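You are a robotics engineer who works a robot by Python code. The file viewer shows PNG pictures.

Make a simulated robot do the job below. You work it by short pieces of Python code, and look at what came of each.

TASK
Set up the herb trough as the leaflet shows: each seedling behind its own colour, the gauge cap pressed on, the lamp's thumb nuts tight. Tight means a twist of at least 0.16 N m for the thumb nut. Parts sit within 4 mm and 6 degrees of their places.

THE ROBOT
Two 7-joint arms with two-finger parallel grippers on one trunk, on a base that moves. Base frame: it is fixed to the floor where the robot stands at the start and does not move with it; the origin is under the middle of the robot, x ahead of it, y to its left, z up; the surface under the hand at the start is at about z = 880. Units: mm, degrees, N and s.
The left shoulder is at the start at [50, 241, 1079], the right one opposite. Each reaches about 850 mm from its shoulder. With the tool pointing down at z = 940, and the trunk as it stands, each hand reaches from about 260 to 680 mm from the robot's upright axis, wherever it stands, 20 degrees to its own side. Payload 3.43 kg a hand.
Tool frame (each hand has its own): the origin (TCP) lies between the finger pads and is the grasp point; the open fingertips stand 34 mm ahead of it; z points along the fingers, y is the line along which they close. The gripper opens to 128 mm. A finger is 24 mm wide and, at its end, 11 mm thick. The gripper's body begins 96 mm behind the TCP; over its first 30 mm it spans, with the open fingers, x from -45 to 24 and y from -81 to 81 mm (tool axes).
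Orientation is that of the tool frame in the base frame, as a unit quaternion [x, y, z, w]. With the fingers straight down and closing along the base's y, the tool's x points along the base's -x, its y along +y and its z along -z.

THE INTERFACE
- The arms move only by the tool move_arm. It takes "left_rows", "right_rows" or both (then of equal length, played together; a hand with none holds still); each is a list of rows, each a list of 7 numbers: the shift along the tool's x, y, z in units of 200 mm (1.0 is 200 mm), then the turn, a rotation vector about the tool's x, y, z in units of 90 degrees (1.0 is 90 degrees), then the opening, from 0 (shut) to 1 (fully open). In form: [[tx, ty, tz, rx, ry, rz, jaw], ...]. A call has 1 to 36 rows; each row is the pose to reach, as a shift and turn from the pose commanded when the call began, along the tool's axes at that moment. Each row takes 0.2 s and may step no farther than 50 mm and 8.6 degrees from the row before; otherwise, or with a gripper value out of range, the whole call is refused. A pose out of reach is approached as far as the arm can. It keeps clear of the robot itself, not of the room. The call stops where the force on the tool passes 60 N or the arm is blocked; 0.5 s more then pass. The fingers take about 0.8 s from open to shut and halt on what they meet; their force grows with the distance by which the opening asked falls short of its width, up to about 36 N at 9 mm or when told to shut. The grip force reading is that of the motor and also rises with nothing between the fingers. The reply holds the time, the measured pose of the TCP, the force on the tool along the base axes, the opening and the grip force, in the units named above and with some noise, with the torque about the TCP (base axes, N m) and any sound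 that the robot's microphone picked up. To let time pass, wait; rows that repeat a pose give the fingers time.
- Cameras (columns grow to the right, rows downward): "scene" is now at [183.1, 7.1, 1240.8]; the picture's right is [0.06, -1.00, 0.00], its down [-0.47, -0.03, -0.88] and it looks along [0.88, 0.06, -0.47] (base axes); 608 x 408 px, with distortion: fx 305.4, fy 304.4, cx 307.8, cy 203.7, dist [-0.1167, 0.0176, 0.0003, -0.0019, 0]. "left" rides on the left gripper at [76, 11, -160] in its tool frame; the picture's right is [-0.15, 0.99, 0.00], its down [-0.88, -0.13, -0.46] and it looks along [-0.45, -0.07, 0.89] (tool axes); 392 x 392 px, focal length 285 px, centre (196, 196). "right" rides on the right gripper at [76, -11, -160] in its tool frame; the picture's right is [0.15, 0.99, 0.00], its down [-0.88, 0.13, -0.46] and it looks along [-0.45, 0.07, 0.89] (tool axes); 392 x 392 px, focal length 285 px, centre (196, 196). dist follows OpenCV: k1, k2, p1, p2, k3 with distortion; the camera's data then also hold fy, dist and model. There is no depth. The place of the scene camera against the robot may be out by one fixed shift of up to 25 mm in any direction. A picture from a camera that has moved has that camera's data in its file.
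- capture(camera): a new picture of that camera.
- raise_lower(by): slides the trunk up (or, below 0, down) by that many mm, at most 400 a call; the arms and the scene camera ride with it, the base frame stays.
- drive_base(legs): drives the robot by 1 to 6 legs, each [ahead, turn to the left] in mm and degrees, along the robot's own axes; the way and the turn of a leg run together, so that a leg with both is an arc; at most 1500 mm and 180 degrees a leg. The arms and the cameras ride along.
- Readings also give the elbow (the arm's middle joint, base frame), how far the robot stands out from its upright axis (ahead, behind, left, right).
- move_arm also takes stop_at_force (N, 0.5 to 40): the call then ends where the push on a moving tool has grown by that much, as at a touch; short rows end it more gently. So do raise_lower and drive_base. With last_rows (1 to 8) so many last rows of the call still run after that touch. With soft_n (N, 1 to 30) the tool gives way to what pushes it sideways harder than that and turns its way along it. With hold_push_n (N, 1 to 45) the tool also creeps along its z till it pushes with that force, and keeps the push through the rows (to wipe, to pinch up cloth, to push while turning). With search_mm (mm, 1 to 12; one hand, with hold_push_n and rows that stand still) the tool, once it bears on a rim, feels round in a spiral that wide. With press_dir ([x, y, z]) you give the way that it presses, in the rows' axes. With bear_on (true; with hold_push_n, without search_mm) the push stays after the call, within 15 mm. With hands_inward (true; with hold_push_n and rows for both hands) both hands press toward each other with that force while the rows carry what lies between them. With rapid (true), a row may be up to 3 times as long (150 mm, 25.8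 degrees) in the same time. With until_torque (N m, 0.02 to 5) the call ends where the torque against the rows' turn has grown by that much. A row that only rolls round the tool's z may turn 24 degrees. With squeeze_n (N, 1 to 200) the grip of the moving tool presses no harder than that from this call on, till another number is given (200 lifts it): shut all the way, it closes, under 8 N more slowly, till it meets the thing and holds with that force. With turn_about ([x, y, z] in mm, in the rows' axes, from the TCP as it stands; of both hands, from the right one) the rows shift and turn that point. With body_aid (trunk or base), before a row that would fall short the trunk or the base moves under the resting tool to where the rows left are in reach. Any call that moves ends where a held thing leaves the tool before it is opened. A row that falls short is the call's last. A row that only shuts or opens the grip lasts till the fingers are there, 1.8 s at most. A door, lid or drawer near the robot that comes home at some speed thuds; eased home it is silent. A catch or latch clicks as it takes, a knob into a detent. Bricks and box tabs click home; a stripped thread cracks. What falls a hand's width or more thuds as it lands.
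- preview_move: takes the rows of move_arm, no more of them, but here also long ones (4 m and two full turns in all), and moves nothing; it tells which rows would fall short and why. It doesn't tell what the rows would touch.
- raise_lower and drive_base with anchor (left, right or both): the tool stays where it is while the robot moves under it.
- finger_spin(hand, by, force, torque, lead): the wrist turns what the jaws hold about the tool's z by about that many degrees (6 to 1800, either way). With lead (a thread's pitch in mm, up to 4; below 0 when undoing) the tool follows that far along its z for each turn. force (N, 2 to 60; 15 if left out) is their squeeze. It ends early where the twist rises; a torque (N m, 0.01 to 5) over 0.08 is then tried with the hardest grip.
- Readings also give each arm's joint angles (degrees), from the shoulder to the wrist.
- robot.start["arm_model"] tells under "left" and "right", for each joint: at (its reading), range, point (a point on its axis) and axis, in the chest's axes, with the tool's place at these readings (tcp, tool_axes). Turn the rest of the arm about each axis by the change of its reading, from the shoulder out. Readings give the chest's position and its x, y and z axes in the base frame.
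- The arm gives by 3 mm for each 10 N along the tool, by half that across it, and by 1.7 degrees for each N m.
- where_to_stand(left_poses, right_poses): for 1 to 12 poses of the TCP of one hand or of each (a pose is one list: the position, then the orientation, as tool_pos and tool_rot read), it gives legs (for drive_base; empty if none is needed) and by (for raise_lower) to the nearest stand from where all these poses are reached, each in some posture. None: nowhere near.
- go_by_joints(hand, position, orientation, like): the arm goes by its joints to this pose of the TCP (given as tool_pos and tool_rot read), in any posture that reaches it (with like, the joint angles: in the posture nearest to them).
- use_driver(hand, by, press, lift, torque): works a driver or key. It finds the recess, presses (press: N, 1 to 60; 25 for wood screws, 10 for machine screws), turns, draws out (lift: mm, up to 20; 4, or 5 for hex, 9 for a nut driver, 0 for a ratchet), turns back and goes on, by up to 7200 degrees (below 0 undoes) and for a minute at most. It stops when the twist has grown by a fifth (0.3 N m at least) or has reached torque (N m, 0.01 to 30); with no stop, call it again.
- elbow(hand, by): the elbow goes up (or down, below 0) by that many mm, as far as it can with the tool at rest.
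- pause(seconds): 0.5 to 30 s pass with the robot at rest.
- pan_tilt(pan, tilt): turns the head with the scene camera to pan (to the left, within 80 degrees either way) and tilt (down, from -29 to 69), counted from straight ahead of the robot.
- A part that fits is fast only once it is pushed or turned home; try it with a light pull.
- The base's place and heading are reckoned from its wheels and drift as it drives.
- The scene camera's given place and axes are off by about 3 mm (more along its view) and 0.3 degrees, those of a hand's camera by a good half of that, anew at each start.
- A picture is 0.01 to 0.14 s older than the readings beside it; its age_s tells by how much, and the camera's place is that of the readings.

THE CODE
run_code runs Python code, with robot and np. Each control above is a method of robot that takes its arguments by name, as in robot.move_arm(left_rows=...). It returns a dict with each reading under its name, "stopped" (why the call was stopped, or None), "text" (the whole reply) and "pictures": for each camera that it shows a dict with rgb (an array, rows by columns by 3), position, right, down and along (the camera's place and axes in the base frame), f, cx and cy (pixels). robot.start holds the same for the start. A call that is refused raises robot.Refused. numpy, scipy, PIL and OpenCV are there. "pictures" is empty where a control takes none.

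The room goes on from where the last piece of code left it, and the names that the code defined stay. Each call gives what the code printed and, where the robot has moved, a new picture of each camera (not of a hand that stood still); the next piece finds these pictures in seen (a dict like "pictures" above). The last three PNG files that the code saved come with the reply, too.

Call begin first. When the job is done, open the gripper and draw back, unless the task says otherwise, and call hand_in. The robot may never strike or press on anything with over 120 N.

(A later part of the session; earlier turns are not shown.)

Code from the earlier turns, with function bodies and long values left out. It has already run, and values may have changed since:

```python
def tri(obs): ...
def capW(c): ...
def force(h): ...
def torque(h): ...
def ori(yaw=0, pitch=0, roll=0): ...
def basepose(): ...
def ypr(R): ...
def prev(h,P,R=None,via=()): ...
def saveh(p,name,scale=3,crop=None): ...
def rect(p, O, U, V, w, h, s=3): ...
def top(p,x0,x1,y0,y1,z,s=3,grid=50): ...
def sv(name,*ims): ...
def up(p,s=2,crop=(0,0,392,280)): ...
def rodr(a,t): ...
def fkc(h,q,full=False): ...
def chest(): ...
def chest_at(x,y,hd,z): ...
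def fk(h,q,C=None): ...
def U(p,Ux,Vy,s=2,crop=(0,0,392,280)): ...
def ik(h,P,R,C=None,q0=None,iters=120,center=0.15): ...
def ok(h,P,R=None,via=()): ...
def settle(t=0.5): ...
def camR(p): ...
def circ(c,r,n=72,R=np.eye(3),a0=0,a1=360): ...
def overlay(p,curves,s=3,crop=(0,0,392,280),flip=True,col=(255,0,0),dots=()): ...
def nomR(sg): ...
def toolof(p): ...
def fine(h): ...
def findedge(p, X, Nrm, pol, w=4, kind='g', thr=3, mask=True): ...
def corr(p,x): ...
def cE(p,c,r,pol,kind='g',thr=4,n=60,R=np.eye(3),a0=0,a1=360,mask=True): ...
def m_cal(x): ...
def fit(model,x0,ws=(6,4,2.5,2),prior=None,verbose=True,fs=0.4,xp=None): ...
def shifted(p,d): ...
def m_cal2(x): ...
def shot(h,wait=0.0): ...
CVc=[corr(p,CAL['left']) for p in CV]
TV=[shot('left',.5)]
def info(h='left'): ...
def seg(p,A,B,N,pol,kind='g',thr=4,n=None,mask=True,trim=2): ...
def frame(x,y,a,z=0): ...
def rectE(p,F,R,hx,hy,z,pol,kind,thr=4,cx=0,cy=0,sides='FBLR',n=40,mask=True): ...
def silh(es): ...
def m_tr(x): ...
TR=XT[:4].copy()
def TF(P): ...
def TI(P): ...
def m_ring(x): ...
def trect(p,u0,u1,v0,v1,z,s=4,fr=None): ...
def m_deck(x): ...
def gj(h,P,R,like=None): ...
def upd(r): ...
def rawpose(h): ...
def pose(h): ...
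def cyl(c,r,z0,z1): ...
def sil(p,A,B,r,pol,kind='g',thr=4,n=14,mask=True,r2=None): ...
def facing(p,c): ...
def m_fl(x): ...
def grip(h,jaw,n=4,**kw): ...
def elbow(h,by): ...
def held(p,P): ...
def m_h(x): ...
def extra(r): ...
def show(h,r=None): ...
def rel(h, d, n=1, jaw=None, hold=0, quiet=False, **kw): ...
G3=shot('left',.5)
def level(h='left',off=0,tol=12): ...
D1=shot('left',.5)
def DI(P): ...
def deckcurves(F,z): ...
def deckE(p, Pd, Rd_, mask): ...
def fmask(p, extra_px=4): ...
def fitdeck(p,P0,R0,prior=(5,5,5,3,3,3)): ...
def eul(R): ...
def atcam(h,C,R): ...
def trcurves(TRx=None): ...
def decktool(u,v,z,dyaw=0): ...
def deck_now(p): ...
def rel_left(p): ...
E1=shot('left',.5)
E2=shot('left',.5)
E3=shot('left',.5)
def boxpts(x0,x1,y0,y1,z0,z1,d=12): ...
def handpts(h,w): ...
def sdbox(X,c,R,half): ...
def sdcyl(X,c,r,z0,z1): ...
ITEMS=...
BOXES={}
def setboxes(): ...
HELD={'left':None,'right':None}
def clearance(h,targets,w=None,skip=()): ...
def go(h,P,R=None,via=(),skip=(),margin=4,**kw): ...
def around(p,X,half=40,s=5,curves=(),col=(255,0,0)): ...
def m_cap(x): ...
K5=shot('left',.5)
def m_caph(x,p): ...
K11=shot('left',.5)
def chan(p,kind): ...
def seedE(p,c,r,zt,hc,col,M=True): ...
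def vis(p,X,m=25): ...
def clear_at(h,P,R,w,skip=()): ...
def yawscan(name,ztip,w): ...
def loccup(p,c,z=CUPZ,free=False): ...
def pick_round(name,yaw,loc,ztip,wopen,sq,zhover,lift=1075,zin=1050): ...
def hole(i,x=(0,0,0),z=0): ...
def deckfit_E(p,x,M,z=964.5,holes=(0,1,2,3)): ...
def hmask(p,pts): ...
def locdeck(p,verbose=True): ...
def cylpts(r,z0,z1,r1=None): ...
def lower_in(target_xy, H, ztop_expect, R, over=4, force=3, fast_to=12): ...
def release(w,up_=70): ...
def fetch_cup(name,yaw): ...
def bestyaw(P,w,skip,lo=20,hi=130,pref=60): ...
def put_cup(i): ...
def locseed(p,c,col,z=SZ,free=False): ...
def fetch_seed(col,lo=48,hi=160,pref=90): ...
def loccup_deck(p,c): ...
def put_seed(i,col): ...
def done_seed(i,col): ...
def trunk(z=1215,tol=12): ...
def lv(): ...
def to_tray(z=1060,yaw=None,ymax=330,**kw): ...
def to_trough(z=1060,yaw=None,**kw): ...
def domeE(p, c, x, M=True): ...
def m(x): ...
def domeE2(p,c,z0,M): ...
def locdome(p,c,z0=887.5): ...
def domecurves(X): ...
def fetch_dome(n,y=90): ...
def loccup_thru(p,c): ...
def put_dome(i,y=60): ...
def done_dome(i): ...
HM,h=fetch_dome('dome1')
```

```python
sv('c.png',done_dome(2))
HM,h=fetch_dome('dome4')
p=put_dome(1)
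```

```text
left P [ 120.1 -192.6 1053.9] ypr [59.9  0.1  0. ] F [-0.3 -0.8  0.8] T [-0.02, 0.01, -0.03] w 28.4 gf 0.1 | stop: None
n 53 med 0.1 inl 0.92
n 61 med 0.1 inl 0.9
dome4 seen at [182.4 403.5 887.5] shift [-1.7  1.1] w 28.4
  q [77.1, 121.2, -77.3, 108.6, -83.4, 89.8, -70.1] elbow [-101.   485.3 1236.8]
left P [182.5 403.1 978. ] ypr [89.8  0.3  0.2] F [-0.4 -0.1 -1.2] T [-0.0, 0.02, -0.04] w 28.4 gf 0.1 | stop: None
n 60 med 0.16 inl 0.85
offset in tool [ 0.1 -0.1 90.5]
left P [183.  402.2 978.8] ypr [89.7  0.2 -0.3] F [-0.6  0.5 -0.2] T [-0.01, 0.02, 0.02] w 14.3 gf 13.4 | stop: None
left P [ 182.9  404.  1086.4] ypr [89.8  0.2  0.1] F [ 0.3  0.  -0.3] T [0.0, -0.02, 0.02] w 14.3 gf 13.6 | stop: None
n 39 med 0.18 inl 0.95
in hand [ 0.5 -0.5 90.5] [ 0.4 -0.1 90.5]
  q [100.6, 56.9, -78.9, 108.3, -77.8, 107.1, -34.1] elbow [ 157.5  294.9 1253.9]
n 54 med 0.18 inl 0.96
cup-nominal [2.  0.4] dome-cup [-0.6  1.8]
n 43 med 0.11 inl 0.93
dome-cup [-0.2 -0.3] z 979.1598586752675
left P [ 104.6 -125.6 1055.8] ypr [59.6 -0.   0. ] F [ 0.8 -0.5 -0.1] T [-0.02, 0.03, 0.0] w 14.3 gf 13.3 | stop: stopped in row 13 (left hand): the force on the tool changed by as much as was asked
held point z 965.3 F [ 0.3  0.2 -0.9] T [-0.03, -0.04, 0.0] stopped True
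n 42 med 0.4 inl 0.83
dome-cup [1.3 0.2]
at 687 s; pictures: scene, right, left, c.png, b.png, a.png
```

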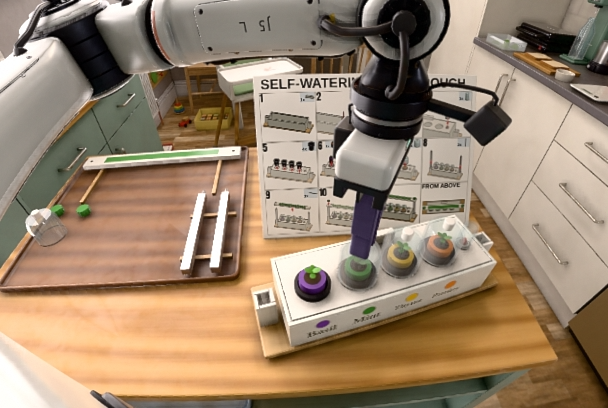

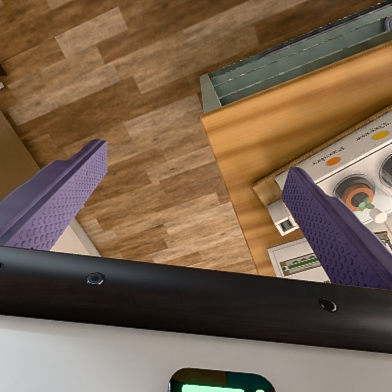

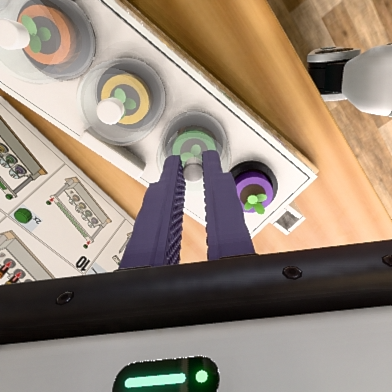

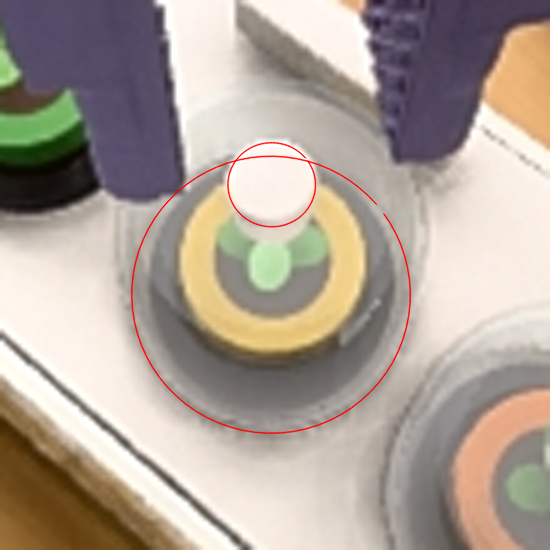

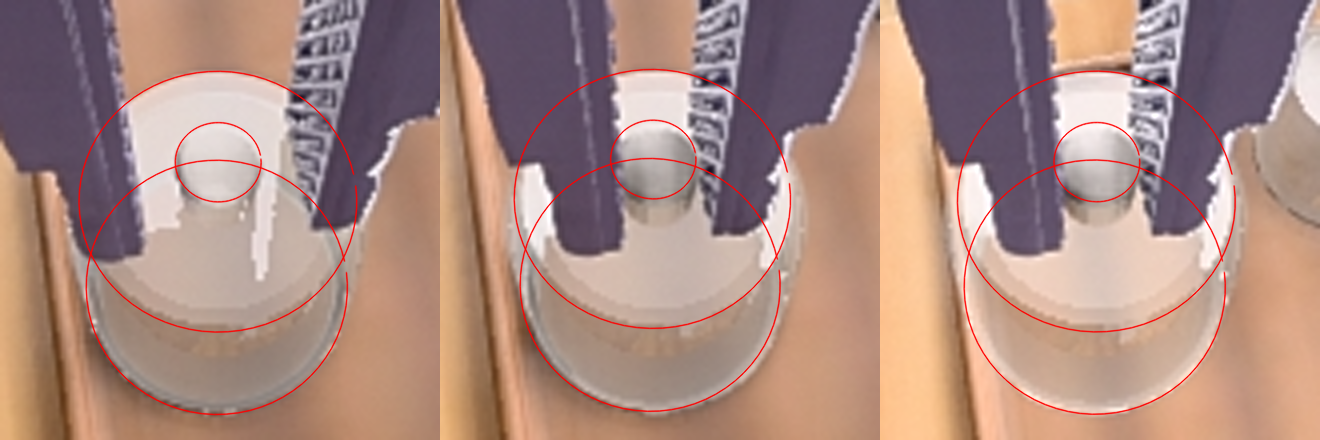

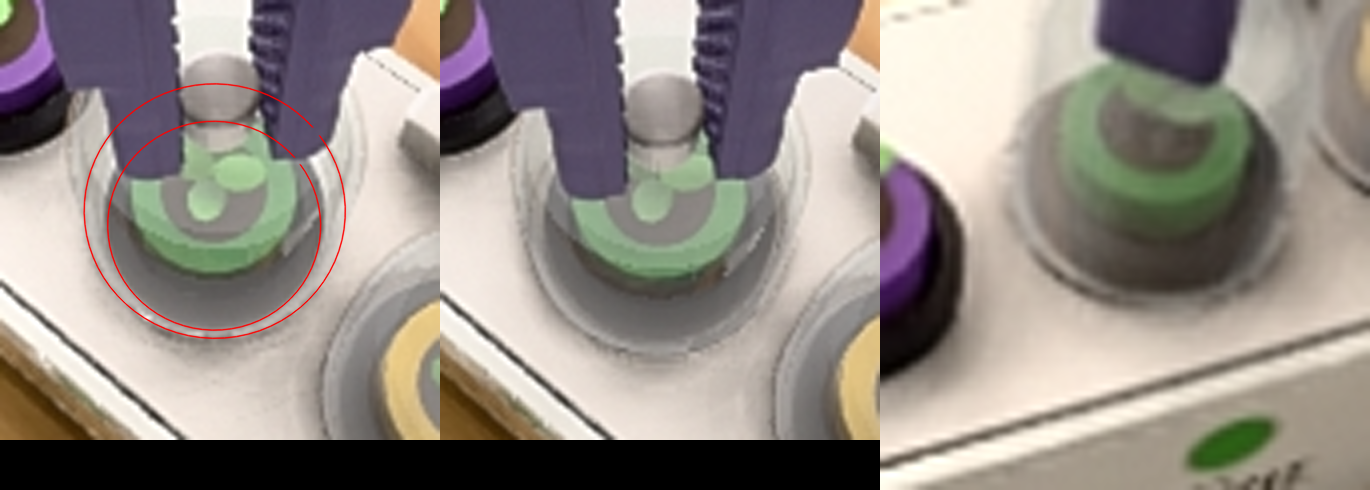

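```python
sv('c.png',done_dome(1))
HM,h=fetch_dome('dome3')
p=put_dome(0)
```

```text
left P [ 104.6 -125.7 1055.8] ypr [59.6 -0.   0.1] F [-0.7  0.3  0.2] T [-0.03, 0.01, 0.02] w 28.2 gf 0.1 | stop: None
n 50 med 0.1 inl 0.96
n 59 med 0.22 inl 0.8
dome3 seen at [280.1 468.1 887.5] shift [0.2 0.4] w 28.2
  q [94.1, 104.6, -87.0, 76.6, -92.9, 96.6, -86.1] elbow [ -17.   466.3 1200.5]
left P [280.3 470.4 978.7] ypr [90.  -0.3  0.1] F [-0.3  0.5 -0.7] T [0.0, -0.02, -0.02] w 28.2 gf 0.0 | stop: None
n 57 med 0.23 inl 0.88
offset in tool [ 0.3  0.8 91.2]
left P [280.2 470.5 978.5] ypr [90.  -0.3  0.1] F [-0.2 -0.6 -1. ] T [-0.01, -0.0, 0.02] w 14.4 gf 13.5 | stop: None
left P [ 279.4  468.6 1086.1] ypr [90.  -0.3  0.1] F [ 1.   0.  -0.6] T [0.03, 0.01, 0.03] w 14.4 gf 13.7 | stop: None
n 39 med 0.28 inl 0.9
in hand [-0.2  0.7 91.2] [-0.4 -0.3 91.2]
  q [105.2, 56.2, -82.0, 106.9, -75.2, 107.2, -34.5] elbow [ 154.3  291.7 1250.7]
n 54 med 0.21 inl 0.96
cup-nominal [0.7 2.5] dome-cup [ 1.  -0.7]
n 44 med 0.28 inl 0.73
dome-cup [ 0.4 -0.5] z 981.7213868918842
left P [  87.4  -58.5 1056.9] ypr [59.9  0.  -0.1] F [-0.5  0.3 -0.3] T [0.03, 0.04, 0.0] w 14.4 gf 14.0 | stop: stopped in row 13 (left hand): the force on the tool changed by as much as was asked
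held point z 965.7 F [-0.2 -0.7 -0.4] T [0.01, 0.02, 0.03] stopped True
n 42 med 0.42 inl 0.69
dome-cup [0.5 0.5]
at 719 s; pictures: scene, left, c.png, b.png, a.png
```

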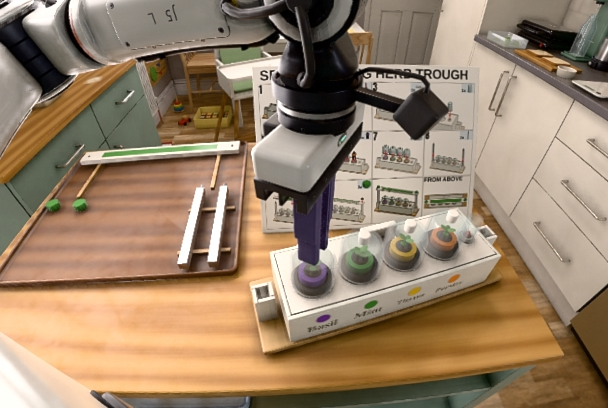

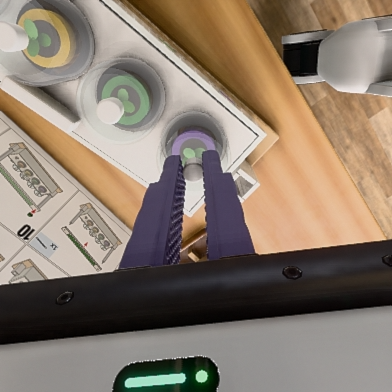

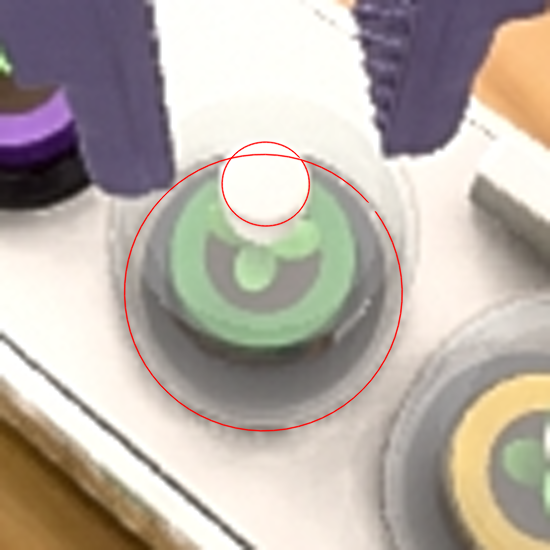

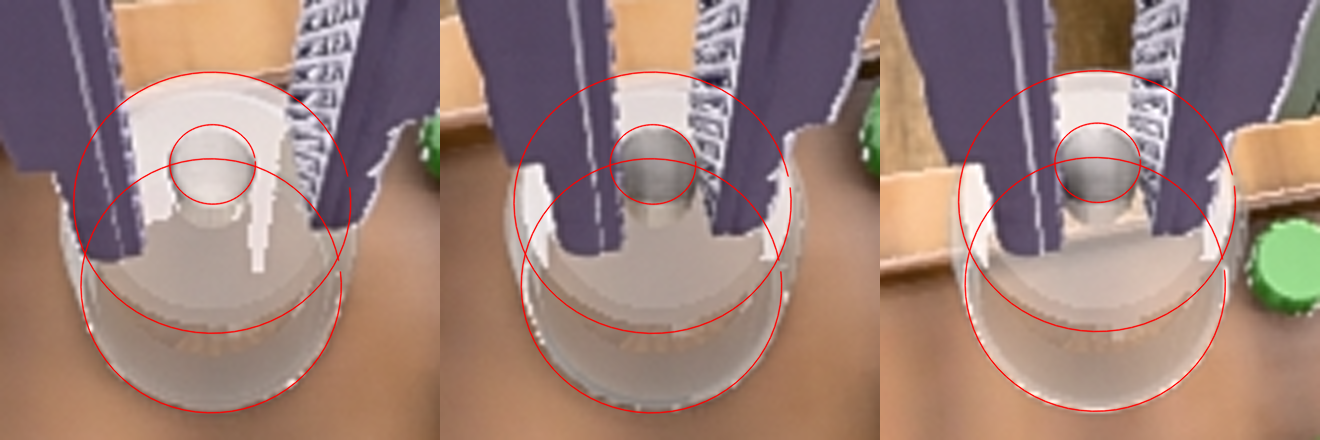

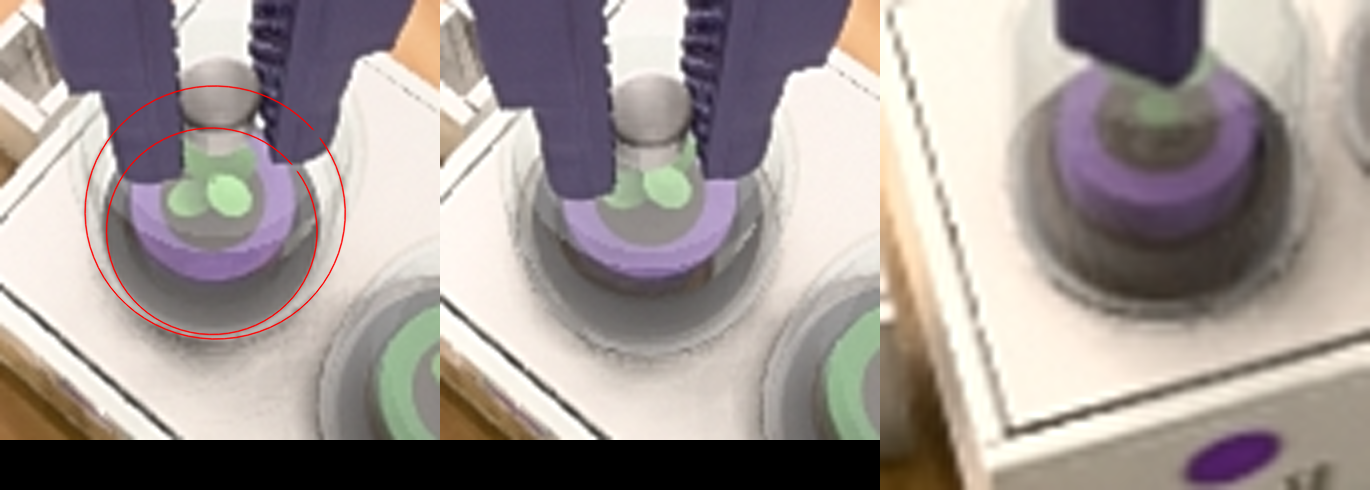

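```python
sv('c.png',done_dome(0))
SV=[]
for P,R in [(TF([0,215,1085]),ori(TR[2]+90,0)),(TF([50,186,1060]),ori(TR[2],0)),(TF([10,186,1080]),ori(TR[2]+10,20))]:
    go('left',P,R,jaw=1.0,quiet=True,via=[(np.r_[P[:2],1100],R)]); SV.append(shot('left',.5)); info()
go('left',TF([40,120,1110]),ori(TR[2]+10,0),quiet=True)
for P,R in [(TF([50,-186,1090]),ori(TR[2],0)),(TF([10,-186,1095]),ori(TR[2]-10,20)),(TF([0,-150,1100]),ori(TR[2]+90,0))]:
    go('left',P,R,quiet=True); SV.append(shot('left',.5)); info()
sv('a.png',*[trect(p,-30,30,155,215,956,8) for p in SV[:3]]); sv('b.png',*[trect(p,-30,30,-215,-155,956,8) for p in SV[3:]])
```

```text
left P [  87.4  -58.5 1056.9] ypr [59.9  0.  -0.1] F [-0.2  0.2  0.4] T [0.02, 0.0, -0.03] w 28.5 gf 0.0 | stop: None
n 51 med 0.11 inl 0.94
  q [109.6, 61.8, -82.7, 133.0, -66.4, 101.2, 28.6] elbow [ 137.   320.9 1256.9]
  q [97.5, 60.1, -78.5, 123.8, -76.5, 102.9, -69.7] elbow [ 152.6  305.7 1223.8]
  q [116.4, 45.8, -92.8, 135.4, -77.8, 104.4, -37.9] elbow [ 156.8  247.  1301.5]
Traceback (most recent call last):
  File "code94", line 8, in <module>
    go('left',P,R,quiet=True); SV.append(shot('left',.5)); info()
    ~~^^^^^^^^^^^^^^^^^^^^^^^
  File "code57", line 52, in go
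    if not g: raise RuntimeError('not in reach: '+t)
              ^^^^^^^^^^^^^^^^^^^^^^^^^^^^^^^^^^^^^^
RuntimeError: not in reach: left hand would fall short: row 7 (row 7: the arm is stretched; short by 29.0 mm and 1.0 degrees; no clear posture reaches the last pose from here; it does with the base 100.0 mm ahead and 0.0 to the left; it does with the tool turned by [-3.0, 30.0, 0.0] degrees about the base axes; with body_aid the robot looks for a place from which the rows are in reach)
at 731 s; pictures: scene, left, c.png
```

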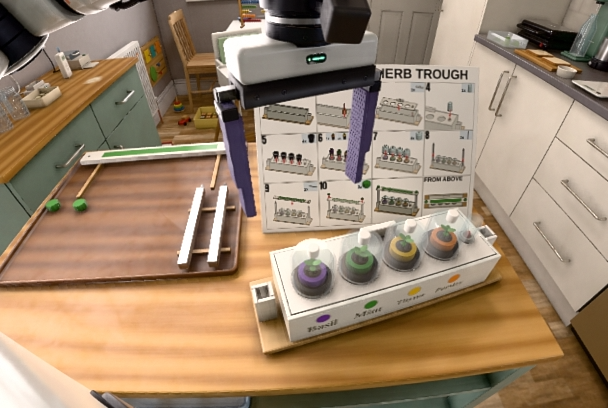

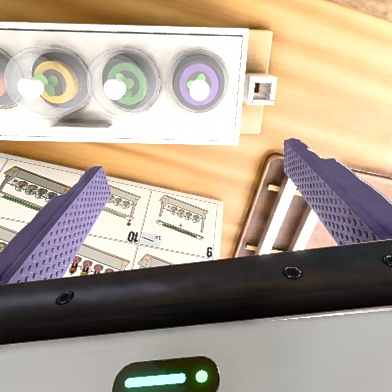

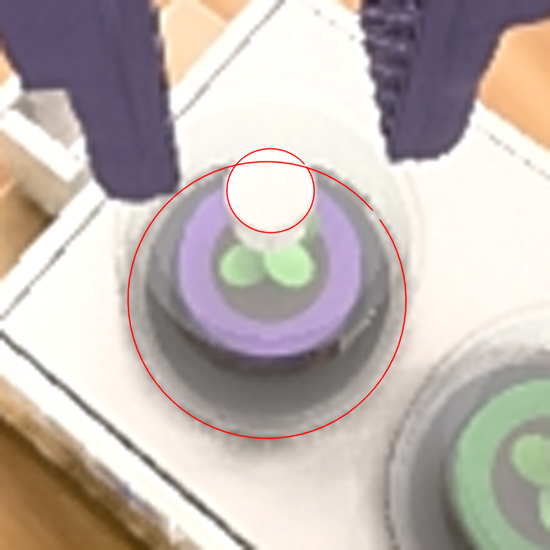

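```python
SV.append(shot('left'))
def loctrough(p,M=None):
    M=fmask(p) if M is None else M; chan(p,'b')
    def mod(x):
        F,R=frame(*TF([x[0],x[1],0])[:2],TR[2]+x[2]); return silh(rectE(p,F,R,55.6,165.28,TR[3]+x[3],-1,'b',8,n=80,mask=M))
    return fit(mod,[0,0,0,0],ws=(5,3,1.5),prior=[5,5,.2,.5],verbose=False)
def aligned(p):
    x=loctrough(p); return shifted(p,-(frame(*TR[:3])[1]@[x[0],x[1],x[3]]))
SL=[aligned(p) for p in SV+[E1]]; SR=[aligned(p) for p in (E2,E3,G3,TV[2],TV[3],K11)]
def sockE(p,sg,x,M=True,inner=True):
    F,R=frame(*TR[:3]); o=silh(rectE(p,F,R,x[3],x[3],x[2],-1,'b',8,cx=x[0],cy=sg*x[1],n=10,mask=M,sides='FB'+('L' if sg>0 else 'R')))
    if inner: o+=rectE(p,F,R,x[4],x[4],x[2],1,'g',5,cx=x[0],cy=sg*x[1],n=8,mask=M)
    return o
for sg,ps in((1,SL),(-1,SR)):
    print(fit(lambda x:[e for p in ps for e in sockE(p,sg,x)],[0,186,956,13.5,9],ws=(3,2,1.5)).round(2).tolist())
sv('a.png',*[trect(p,-30,30,155,215,956,7) for p in SL[:4]]); sv('b.png',*[trect(p,-30,30,-215,-155,956,7) for p in SR[:4]])
```

```text
n 238 med 0.25 inl 0.95
[0.35, 187.74, 951.42, 13.79, 8.87]
n 300 med 0.2 inl 0.93
[0.41, 187.58, 951.6, 14.02, 9.31]
at 731 s; pictures: a.png, b.png
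```

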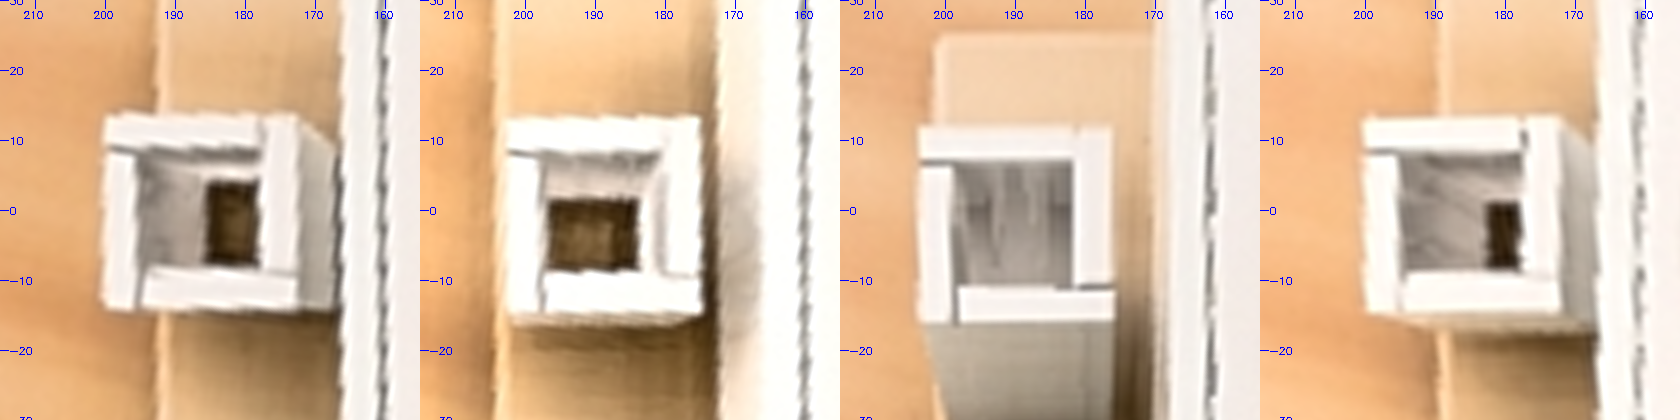

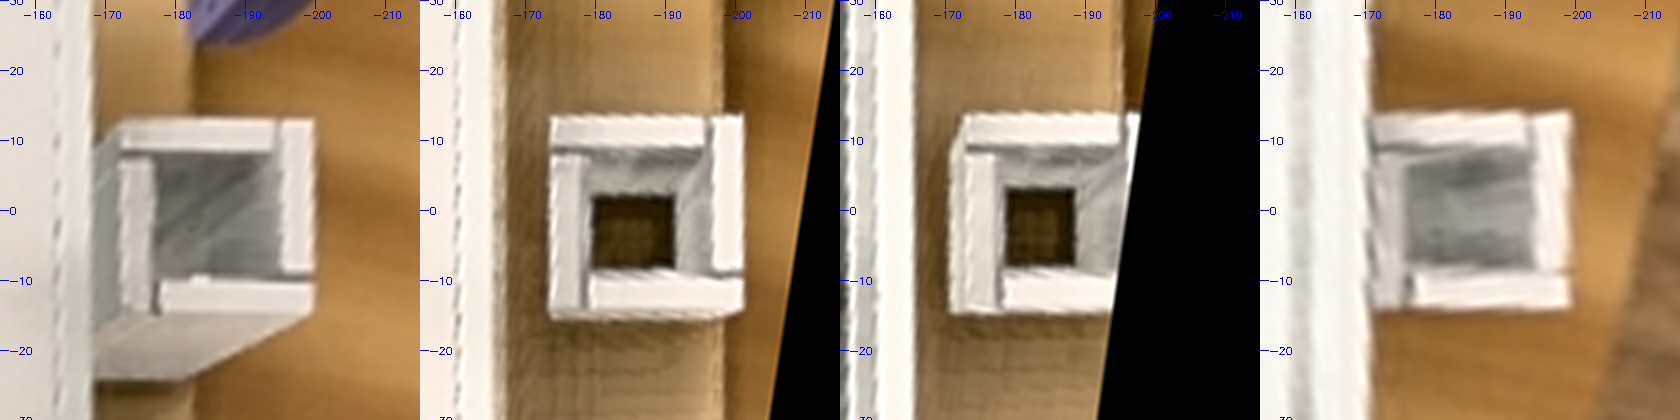

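```python
PV=[]
for P,R in [([270,170,1060],ori(75,0)),([300,130,1040],ori(5,0)),([330,135,1000],ori(0,15)),([220,130,1000],ori(0,10))]:
    go('left',P,R,quiet=True); PV.append(shot('left',.5)); info()
sv('a.png',up(PV[0]),up(PV[1])); sv('b.png',up(PV[2]),up(PV[3]))
```

```text
q [106.5, 81.0, -91.0, 103.3, -84.1, 103.7, -50.0] elbow [  84.4  401.6 1219.1]
  q [104.8, 71.7, -94.9, 95.2, -84.4, 98.7, -119.4] elbow [ 117.5  362.  1232.6]
  q [100.3, 76.9, -97.2, 104.8, -100.2, 84.7, -119.9] elbow [ 101.8  384.  1219.6]
  q [100.2, 83.9, -94.1, 125.3, -95.3, 91.4, -107.0] elbow [  75.3  410.  1210.2]
at 739 s; pictures: scene, left, a.png, b.png
```

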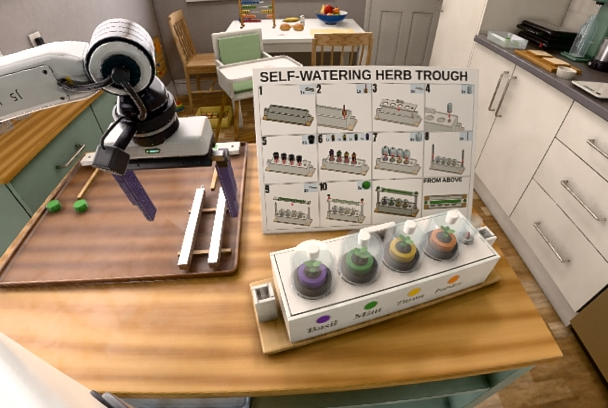

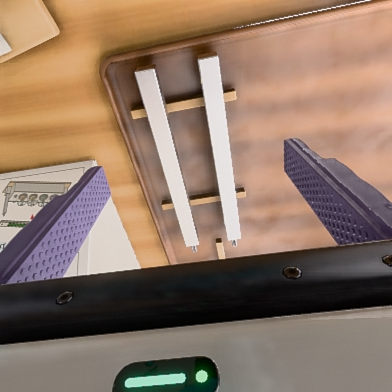

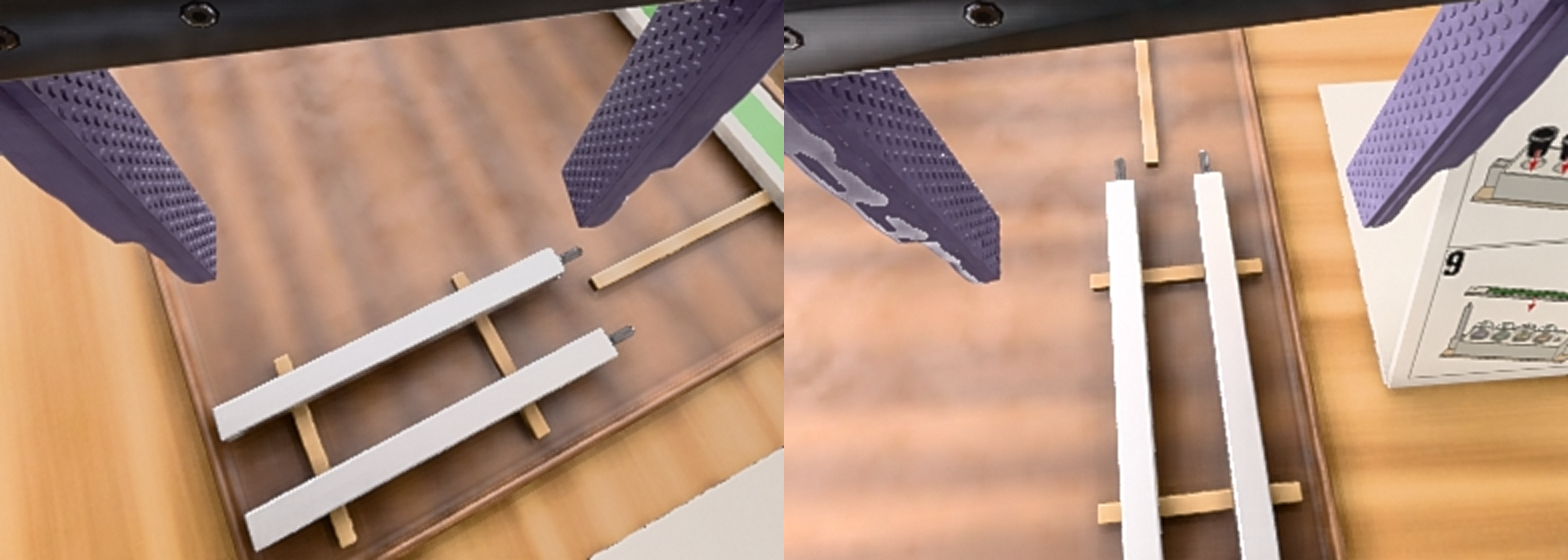

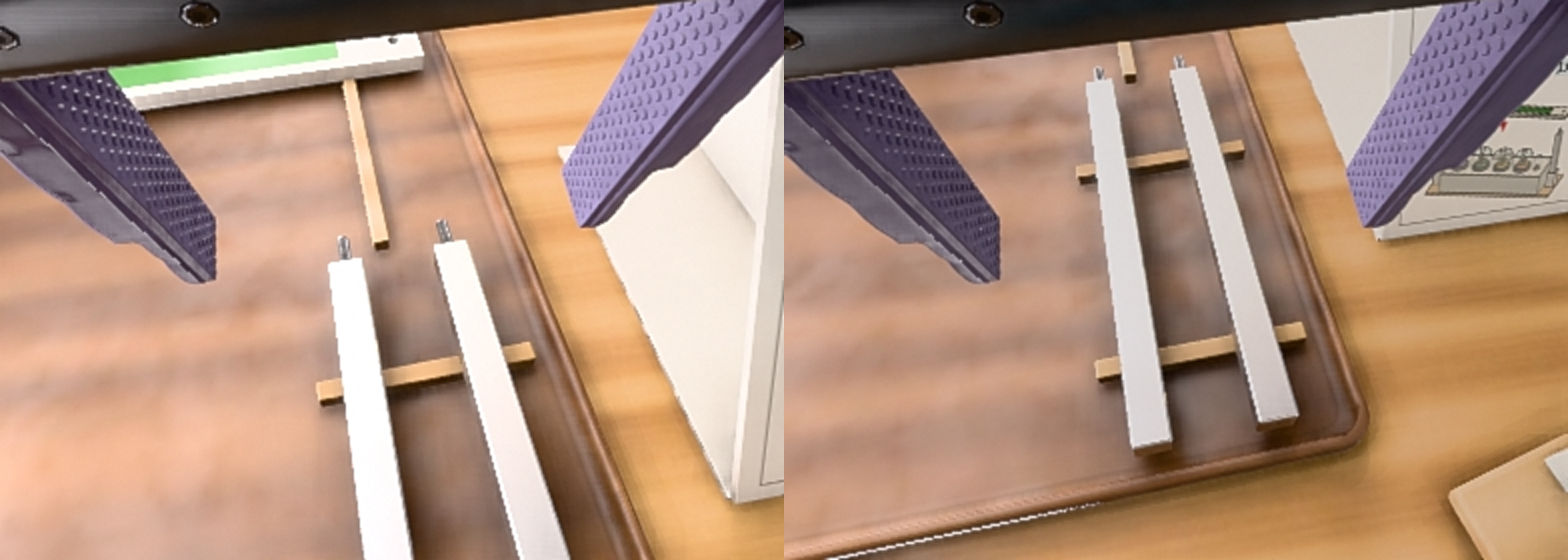

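```python
print(*tri([U(PV[0],551,247),U(PV[1],1106,182),U(PV[2],329,262),U(PV[3],1086,82)]),*tri([U(PV[0],212,408),U(PV[3],1132,446)]))
print('stud tips',*tri([U(PV[0],581,250),U(PV[1],1120,158),U(PV[2],344,236),U(PV[3],1098,66)]),*tri([U(PV[0],634,329),U(PV[1],1203,150),U(PV[2],443,220),U(PV[3],1178,56)]))
def postE(p,c,a,z,L,hw,M=True):
    F,R=frame(c[0],c[1],a); return rectE(p,F,R,L/2,hw,z,-1,'b',8,n=30,mask=M,sides='LR')+rectE(p,F,R,L/2,hw,z,-1,'b',8,n=5,mask=M,sides='FB')
pv=PV+[CVc[6],CVc[0]]
def m(x):
    o=[]
    for k,p in enumerate(pv):
        p=shifted(p,x[9+3*k:12+3*k])
        o+=postE(p,x[0:2],x[2],x[6],x[7],x[8])+postE(p,x[3:5],x[5],x[6],x[7],x[8])
    return o
x=fit(m,np.r_[266,154,1.7,268,106,1.7,913,200,8,np.zeros(18)],ws=(6,4,2.5,1.5),prior=[10]*9+[.7]*18); print(x[:9].round(2).tolist(),x[9:].reshape(-1,3).T); XP=x
def postcurves(c,a,z,L=x[7],hw=x[8]):
    F,R=frame(c[0],c[1],a); return [F([[-L/2,-hw,z],[L/2,-hw,z],[L/2,hw,z],[-L/2,hw,z],[-L/2,-hw,z]])]
cs=postcurves(x[0:2],x[2],x[6])+postcurves(x[3:5],x[5],x[6])
sv('a.png',overlay(PV[0],cs,2),overlay(PV[3],cs,2)); sv('b.png',around(K5,[375,130,905],60,7),around(D1,[375,130,905],60,7))
```

```text
[364.6 165.1 911.6] [0.3, 0.4, 1.0, 0.9] [166.1 158.1 913.4] [0.9, 0.9]
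stud tips [381.3 157.3 907.6] [0.5, 0.3, 0.6, 0.7] [385.1 107.7 904.3] [0.6, 0.2, 0.2, 0.9]
n 708 med 0.12 inl 1.0
[265.72, 154.11, 2.0, 267.23, 104.37, 1.98, 911.58, 199.25, 8.02] [[ 0.3  0.1 -0.2  0.3 -0.3 -0.3]
 [-0.6  0.1 -1.   0.5  0.1  0.9]
 [-0.1  0.1 -0.1  0.2  0.1 -0.3]]
at 739 s; pictures: a.png, b.png
```

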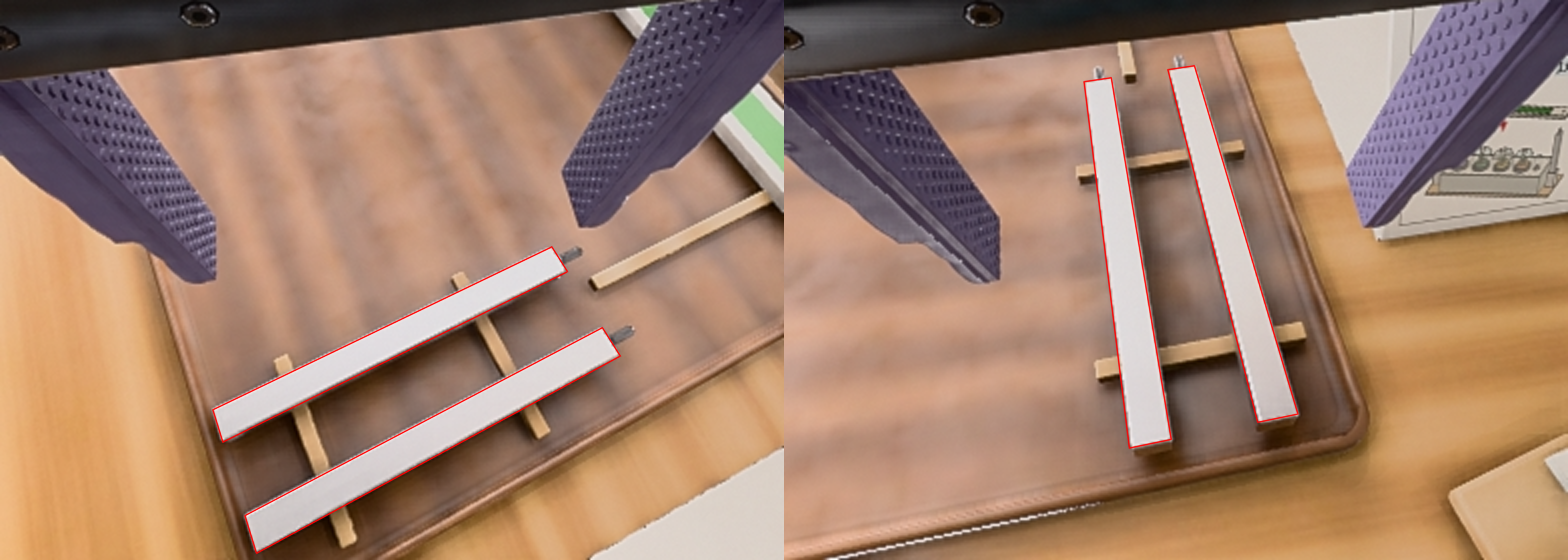

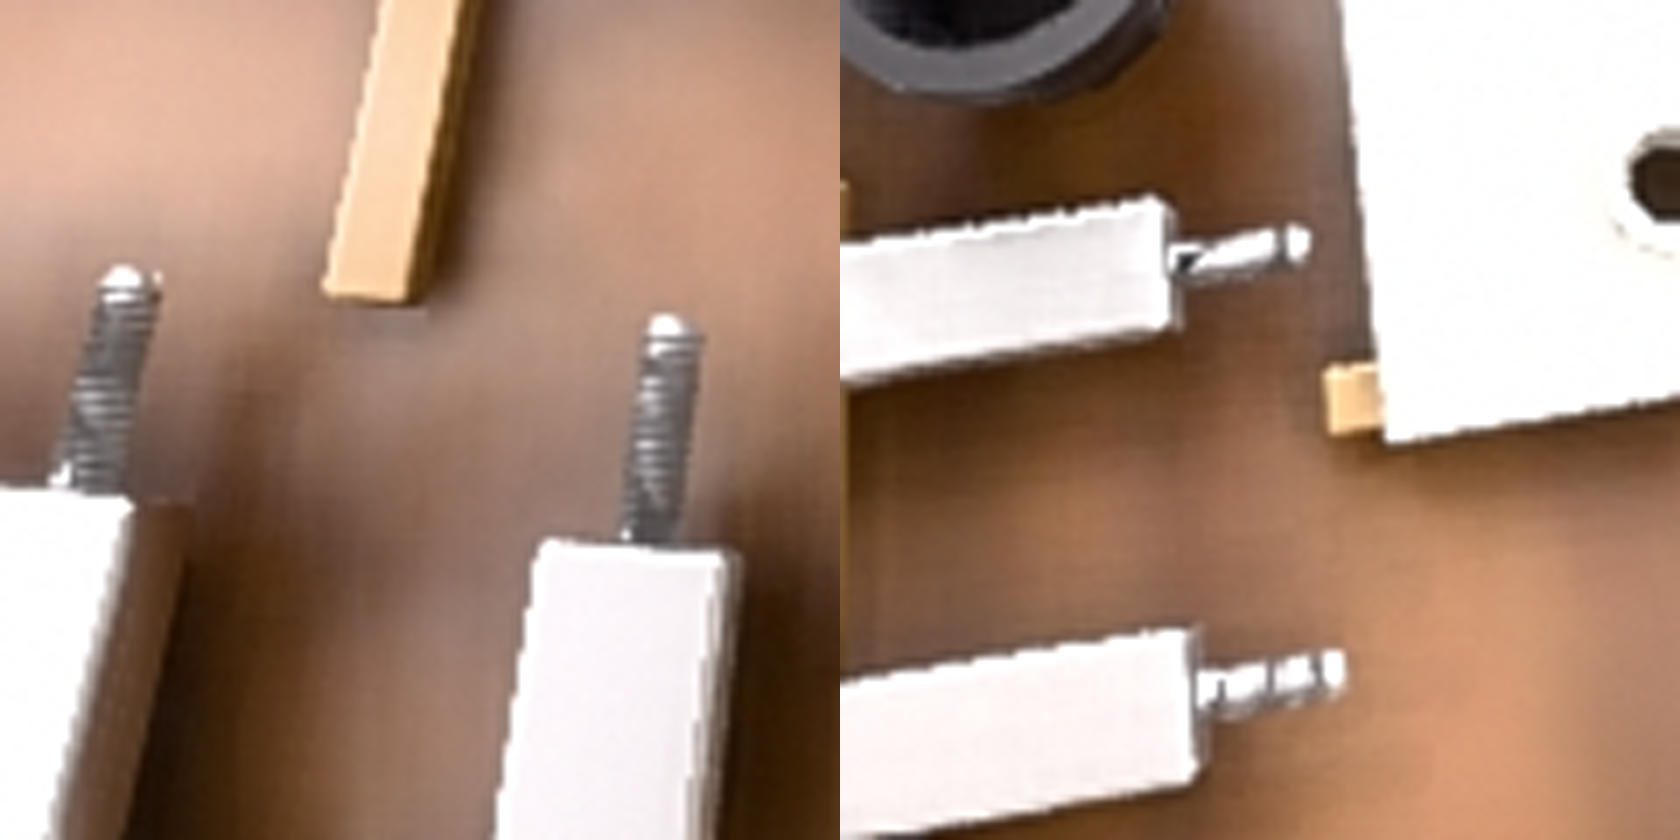

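```python
seeds=[[113.8,30.1,-80.8,74.9,-74.2,110,-40],[90,70,-90,60,-90,90,-100],[100,40,-95,110,-130,50,-110],[60,110,-70,90,-60,100,-120],[120,20,-100,100,-40,90,-140]]
def best_ik(h,P,R,C):
    return min((ik(h,P,R,C,s,50) for s in seeds),key=lambda t:(t[1]>1)*t[1]-t[2]*0.01)
GD=112
for st in [(-300,0,-52),(-300,0,-32),(-300,0,-10)]:
    C=chest_at(*st,1200); print(st)
    for p0 in(-35,-45):
        ts=[]
        R=ori(2,p0); ts.append(('pick',np.array([166+GD,154,903.6])-22*R[:,2],R))
        for nm,v,ys in(('L',187.6,(13,-77)),('R',-187.6,(13,-77))):
            for y in ys:
                R=ori(y,90+p0)
                for dz in(0,75): ts.append((f'{nm}{y}+{dz}',TF([0,v,893+GD+dz])-22*R[:,2],R))
        for n,P,R in ts:
            b=best_ik('left',P,R,C)
            if b[1]<1: print(f'  {p0} {n:9s} margin {b[2]:5.1f}',b[0].round(0),'elbow',b[3].round(0))
```

```text
(-300, 0, -52)
  -35 pick      margin  12.6 [  54.   92.  -72.   73.  -64.  102. -147.] elbow [ 171.  293. 1201.]
  -35 R13+0     margin  12.6 [ 107.   -6. -124.   71. -100.  102.  -45.] elbow [  66. -154. 1277.]
  -35 R13+75    margin  11.6 [ 117.   -6. -124.   72.  -93.  103.  -50.] elbow [  55. -140. 1329.]
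  -35 R-77+0    margin  21.8 [  69.   57.  -75.  122. -141.   52. -129.] elbow [ 225.  127. 1138.]
  -35 R-77+75   margin  21.3 [  78.   57.  -70.  123. -128.   60. -134.] elbow [ 230.  119. 1167.]
  -45 pick      margin   4.7 [  83.   84. -107.   58.  -58.  110. -154.] elbow [ 194.  256. 1188.]
  -45 R13+0     margin  17.3 [ 109.   -0. -121.   73.  -95.   98.  -48.] elbow [  88. -136. 1291.]
  -45 R13+75    margin  15.3 [ 118.   -1. -121.   72.  -88.  100.  -54.] elbow [  75. -122. 1339.]
  -45 R-77+0    margin  27.1 [  77.   53.  -77.  117. -125.   61. -136.] elbow [ 229.   99. 1159.]
  -45 R-77+75   margin  28.3 [  84.   52.  -70.  116. -115.   69. -140.] elbow [ 230.   89. 1184.]
(-300, 0, -32)
  -35 pick      margin  10.1 [  89.   55. -108.   54.  -61.  105. -149.] elbow [ 163.  283. 1191.]
  -35 R-77+0    margin  31.9 [  83.   29.  -90.  102. -132.   42. -135.] elbow [ 177.  142. 1167.]
  -35 R-77+75   margin  41.5 [ 107.   27. -105.  103. -117.   35. -129.] elbow [ 169.  139. 1277.]
  -45 R-77+0    margin  35.3 [ 102.   22. -108.   96. -110.   38. -137.] elbow [ 167.  108. 1258.]
  -45 R-77+75   margin  27.5 [ 108.   23. -102.   95.  -98.   45. -144.] elbow [ 162.  116. 1286.]
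(-300, 0, -10)
  -35 L13+0     margin  12.2 [ 125.  -11. -116.  132. -102.   96.  -18.] elbow [  26.  110. 1366.]
  -35 L13+75    margin  11.7 [ 138.   -3. -108.  132.  -92.   93.  -29.] elbow [  -7.  155. 1425.]
  -35 R-77+0    margin  19.7 [  94.   -3. -104.   77. -106.   25. -152.] elbow [  88.  140. 1217.]
  -35 R-77+75   margin  13.5 [ 102.   -2.  -99.   77.  -94.   30. -158.] elbow [  84.  145. 1259.]
  -45 L13+0     margin  12.2 [ 123.   -0. -112.  132. -100.   92.  -28.] elbow [  47.  164. 1364.]
  -45 L13+75    margin  13.6 [ 134.    6. -104.  130.  -89.   91.  -39.] elbow [  15.  202. 1413.]
  -45 R-77+0    margin   5.4 [  94.   -8.  -98.   68.  -93.   39. -167.] elbow [  80.  115. 1218.]
  -45 R-77+75   margin   2.7 [  98.   -8.  -89.   67.  -90.   48. -169.] elbow [  77.  116. 1245.]
at 739 s; pictures: none, as the robot has not moved
```

```python
for st in [(-430,80,-32),(-400,125,-52),(-440,0,0)]:
    C=chest_at(*st,1200); print(st)
    for p0 in(-35,):
        for y in (13,-77):
            R=ori(y,90+p0)
            for dz in(0,75):
                b=best_ik('left',TF([0,187.6,893+GD+dz])-22*R[:,2],R,C)
                print(f'  {y} {dz} err {b[1]:.0f} margin {b[2]:5.1f}',b[0].round(0),'elbow',b[3].round(0))
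go('left',[270,170,1050],ori(10,0),quiet=True)
r=upd(robot.drive_base(legs=[[0,-20]],anchor='left')); print(r['stopped']); extra(r); print(basepose(),chest()[0]); show('left'); info(); show('right')
upd(robot.pan_tilt(pan=35,tilt=42))
```

```text
(-430, 80, -32)
  13 0 err 0 margin  18.3 [ 120.   12. -129.  122. -109.   96.  -30.] elbow [  -3.  158. 1343.]
  13 75 err 0 margin  19.3 [ 132.   16. -125.  123. -100.   96.  -39.] elbow [ -26.  191. 1393.]
  -77 0 err 57 margin   0.0 [  92.   86. -103.  129.  -93.   27. -172.] elbow [ -60.  496. 1198.]
  -77 75 err 53 margin   0.0 [  71.   86.  -65.  129.  -85.   41. -172.] elbow [ -61.  497. 1195.]
(-400, 125, -52)
  13 0 err 0 margin  11.7 [ 122.   23. -133.  132. -100.  103.  -15.] elbow [  60.   99. 1345.]
  13 75 err 0 margin  11.2 [ 137.   25. -130.  133.  -90.  103.  -25.] elbow [  40.  143. 1400.]
  -77 0 err 21 margin   0.0 [  65.  116.  -85.  144. -117.   18. -158.] elbow [ -16.  494. 1250.]
  -77 75 err 33 margin   0.0 [ 100.  117.  -89.  144.  -90.   44. -172.] elbow [ -27.  504. 1180.]
(-440, 0, 0)
  13 0 err 0 margin  23.1 [ 108.    1. -114.  108. -127.   92.  -54.] elbow [ -92.  227. 1287.]
  13 75 err 0 margin  25.5 [ 120.    2. -110.  109. -116.   89.  -59.] elbow [-117.  236. 1348.]
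  -77 0 err 199 margin   0.0 [  55.   36.  -50.   99.  -89.   61. -172.] elbow [-172.  413. 1061.]
  -77 75 err 165 margin   0.0 [  60.   33.  -43.   99.  -89.   71. -172.] elbow [-151.  400. 1081.]
None
(np.float64(-302.04400562192984), np.float64(-1.195268948670598), np.float64(-51.79999999999998)) [-300.2   -0.3 1201.4]
left P [ 269.8  171.7 1049.1] ypr [10.2  0.  -0.1] F [0.3 0.3 0.2] T [-0.04, -0.01, 0.03] w 128.2 gf 0.1 | stop: None
  q [113.0, 114.8, -87.7, 114.1, -89.5, 115.0, -118.8] elbow [  86.2  369.7 1156.6]
right P [-206.7 -489.3 1170.5] ypr [-49.3   0.    0.2] F [-0.5  0.7  0.2] T [0.0, -0.02, -0.01] w 128.0 gf 0.3 | stop: None
at 748 s; pictures: scene, right, left
```

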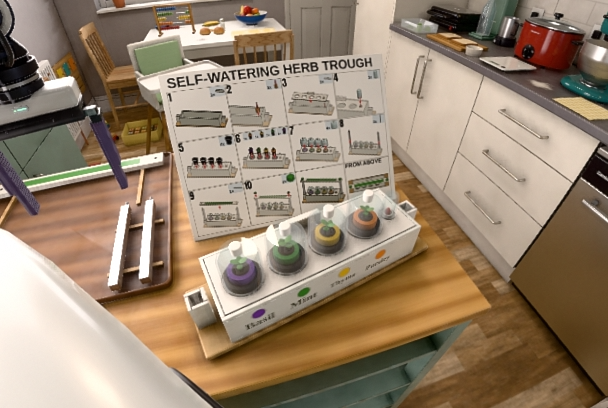

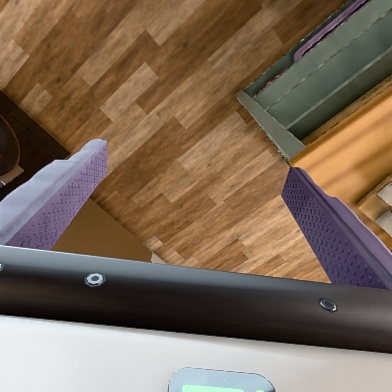

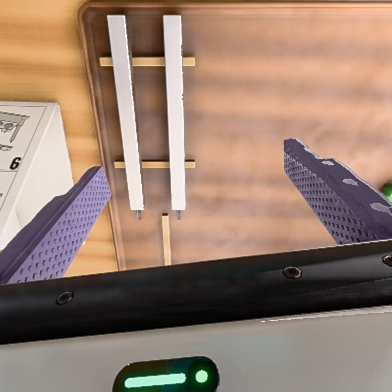

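```python
BOXES['post1']=(np.array([274,154.4,900.]),frame(0,0,2)[1],np.array([109,8,12.])); BOXES['post2']=(np.array([276,104.7,900.]),frame(0,0,2)[1],np.array([109,8,12.]))
def postgrip(c,a,g=26.5,p0=-35):
    R=ori(a,p0); F,_=frame(c[0],c[1],a); return F([-99.6+GD,0,903.6])-g*R[:,2],R
def locpost(p,c,a):
    M=fmask(p,2); chan(p,'b')
    x=fit(lambda x:postE(p,x[:2],x[2],911.6,199.25,8.02,M),[*c,a],ws=(5,3,1.5),prior=[5,5,1]); return x
P,R=postgrip(XP[3:5],2.0); print(P)
level()
go('left',[290,150,1030],ori(2,-20),jaw=32/128,squeeze_n=200); info()
go('left',P+[0,0,45],R); info()
p=shot('left',.5); x=locpost(p,XP[3:5],2.0); print(x)
sv('a.png',overlay(p,postcurves(x[:2],x[2],911.6),3))
```

```text
[294.8 105.3 925.3]
left P [ 290.4  150.6 1031.6] ypr [  2.  -20.1  -0.2] F [ 0.7  0.3 -0.1] T [-0.0, 0.01, 0.0] w 32.1 gf 0.1 | stop: None
  q [83.3, 101.7, -76.3, 90.7, -73.8, 111.3, -133.3] elbow [ 134.8  331.6 1212. ]
left P [292.2 105.9 968. ] ypr [  2.  -34.9   0. ] F [-0.  -0.5 -0.6] T [0.04, -0.02, 0.0] w 32.1 gf 0.0 | stop: None
  q [76.0, 87.8, -83.5, 74.0, -65.6, 109.4, -137.8] elbow [ 180.7  275.1 1198.2]
n 57 med 0.07 inl 1.0
[269.4 100.9   1.8]
at 752 s; pictures: scene, left, a.png
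```

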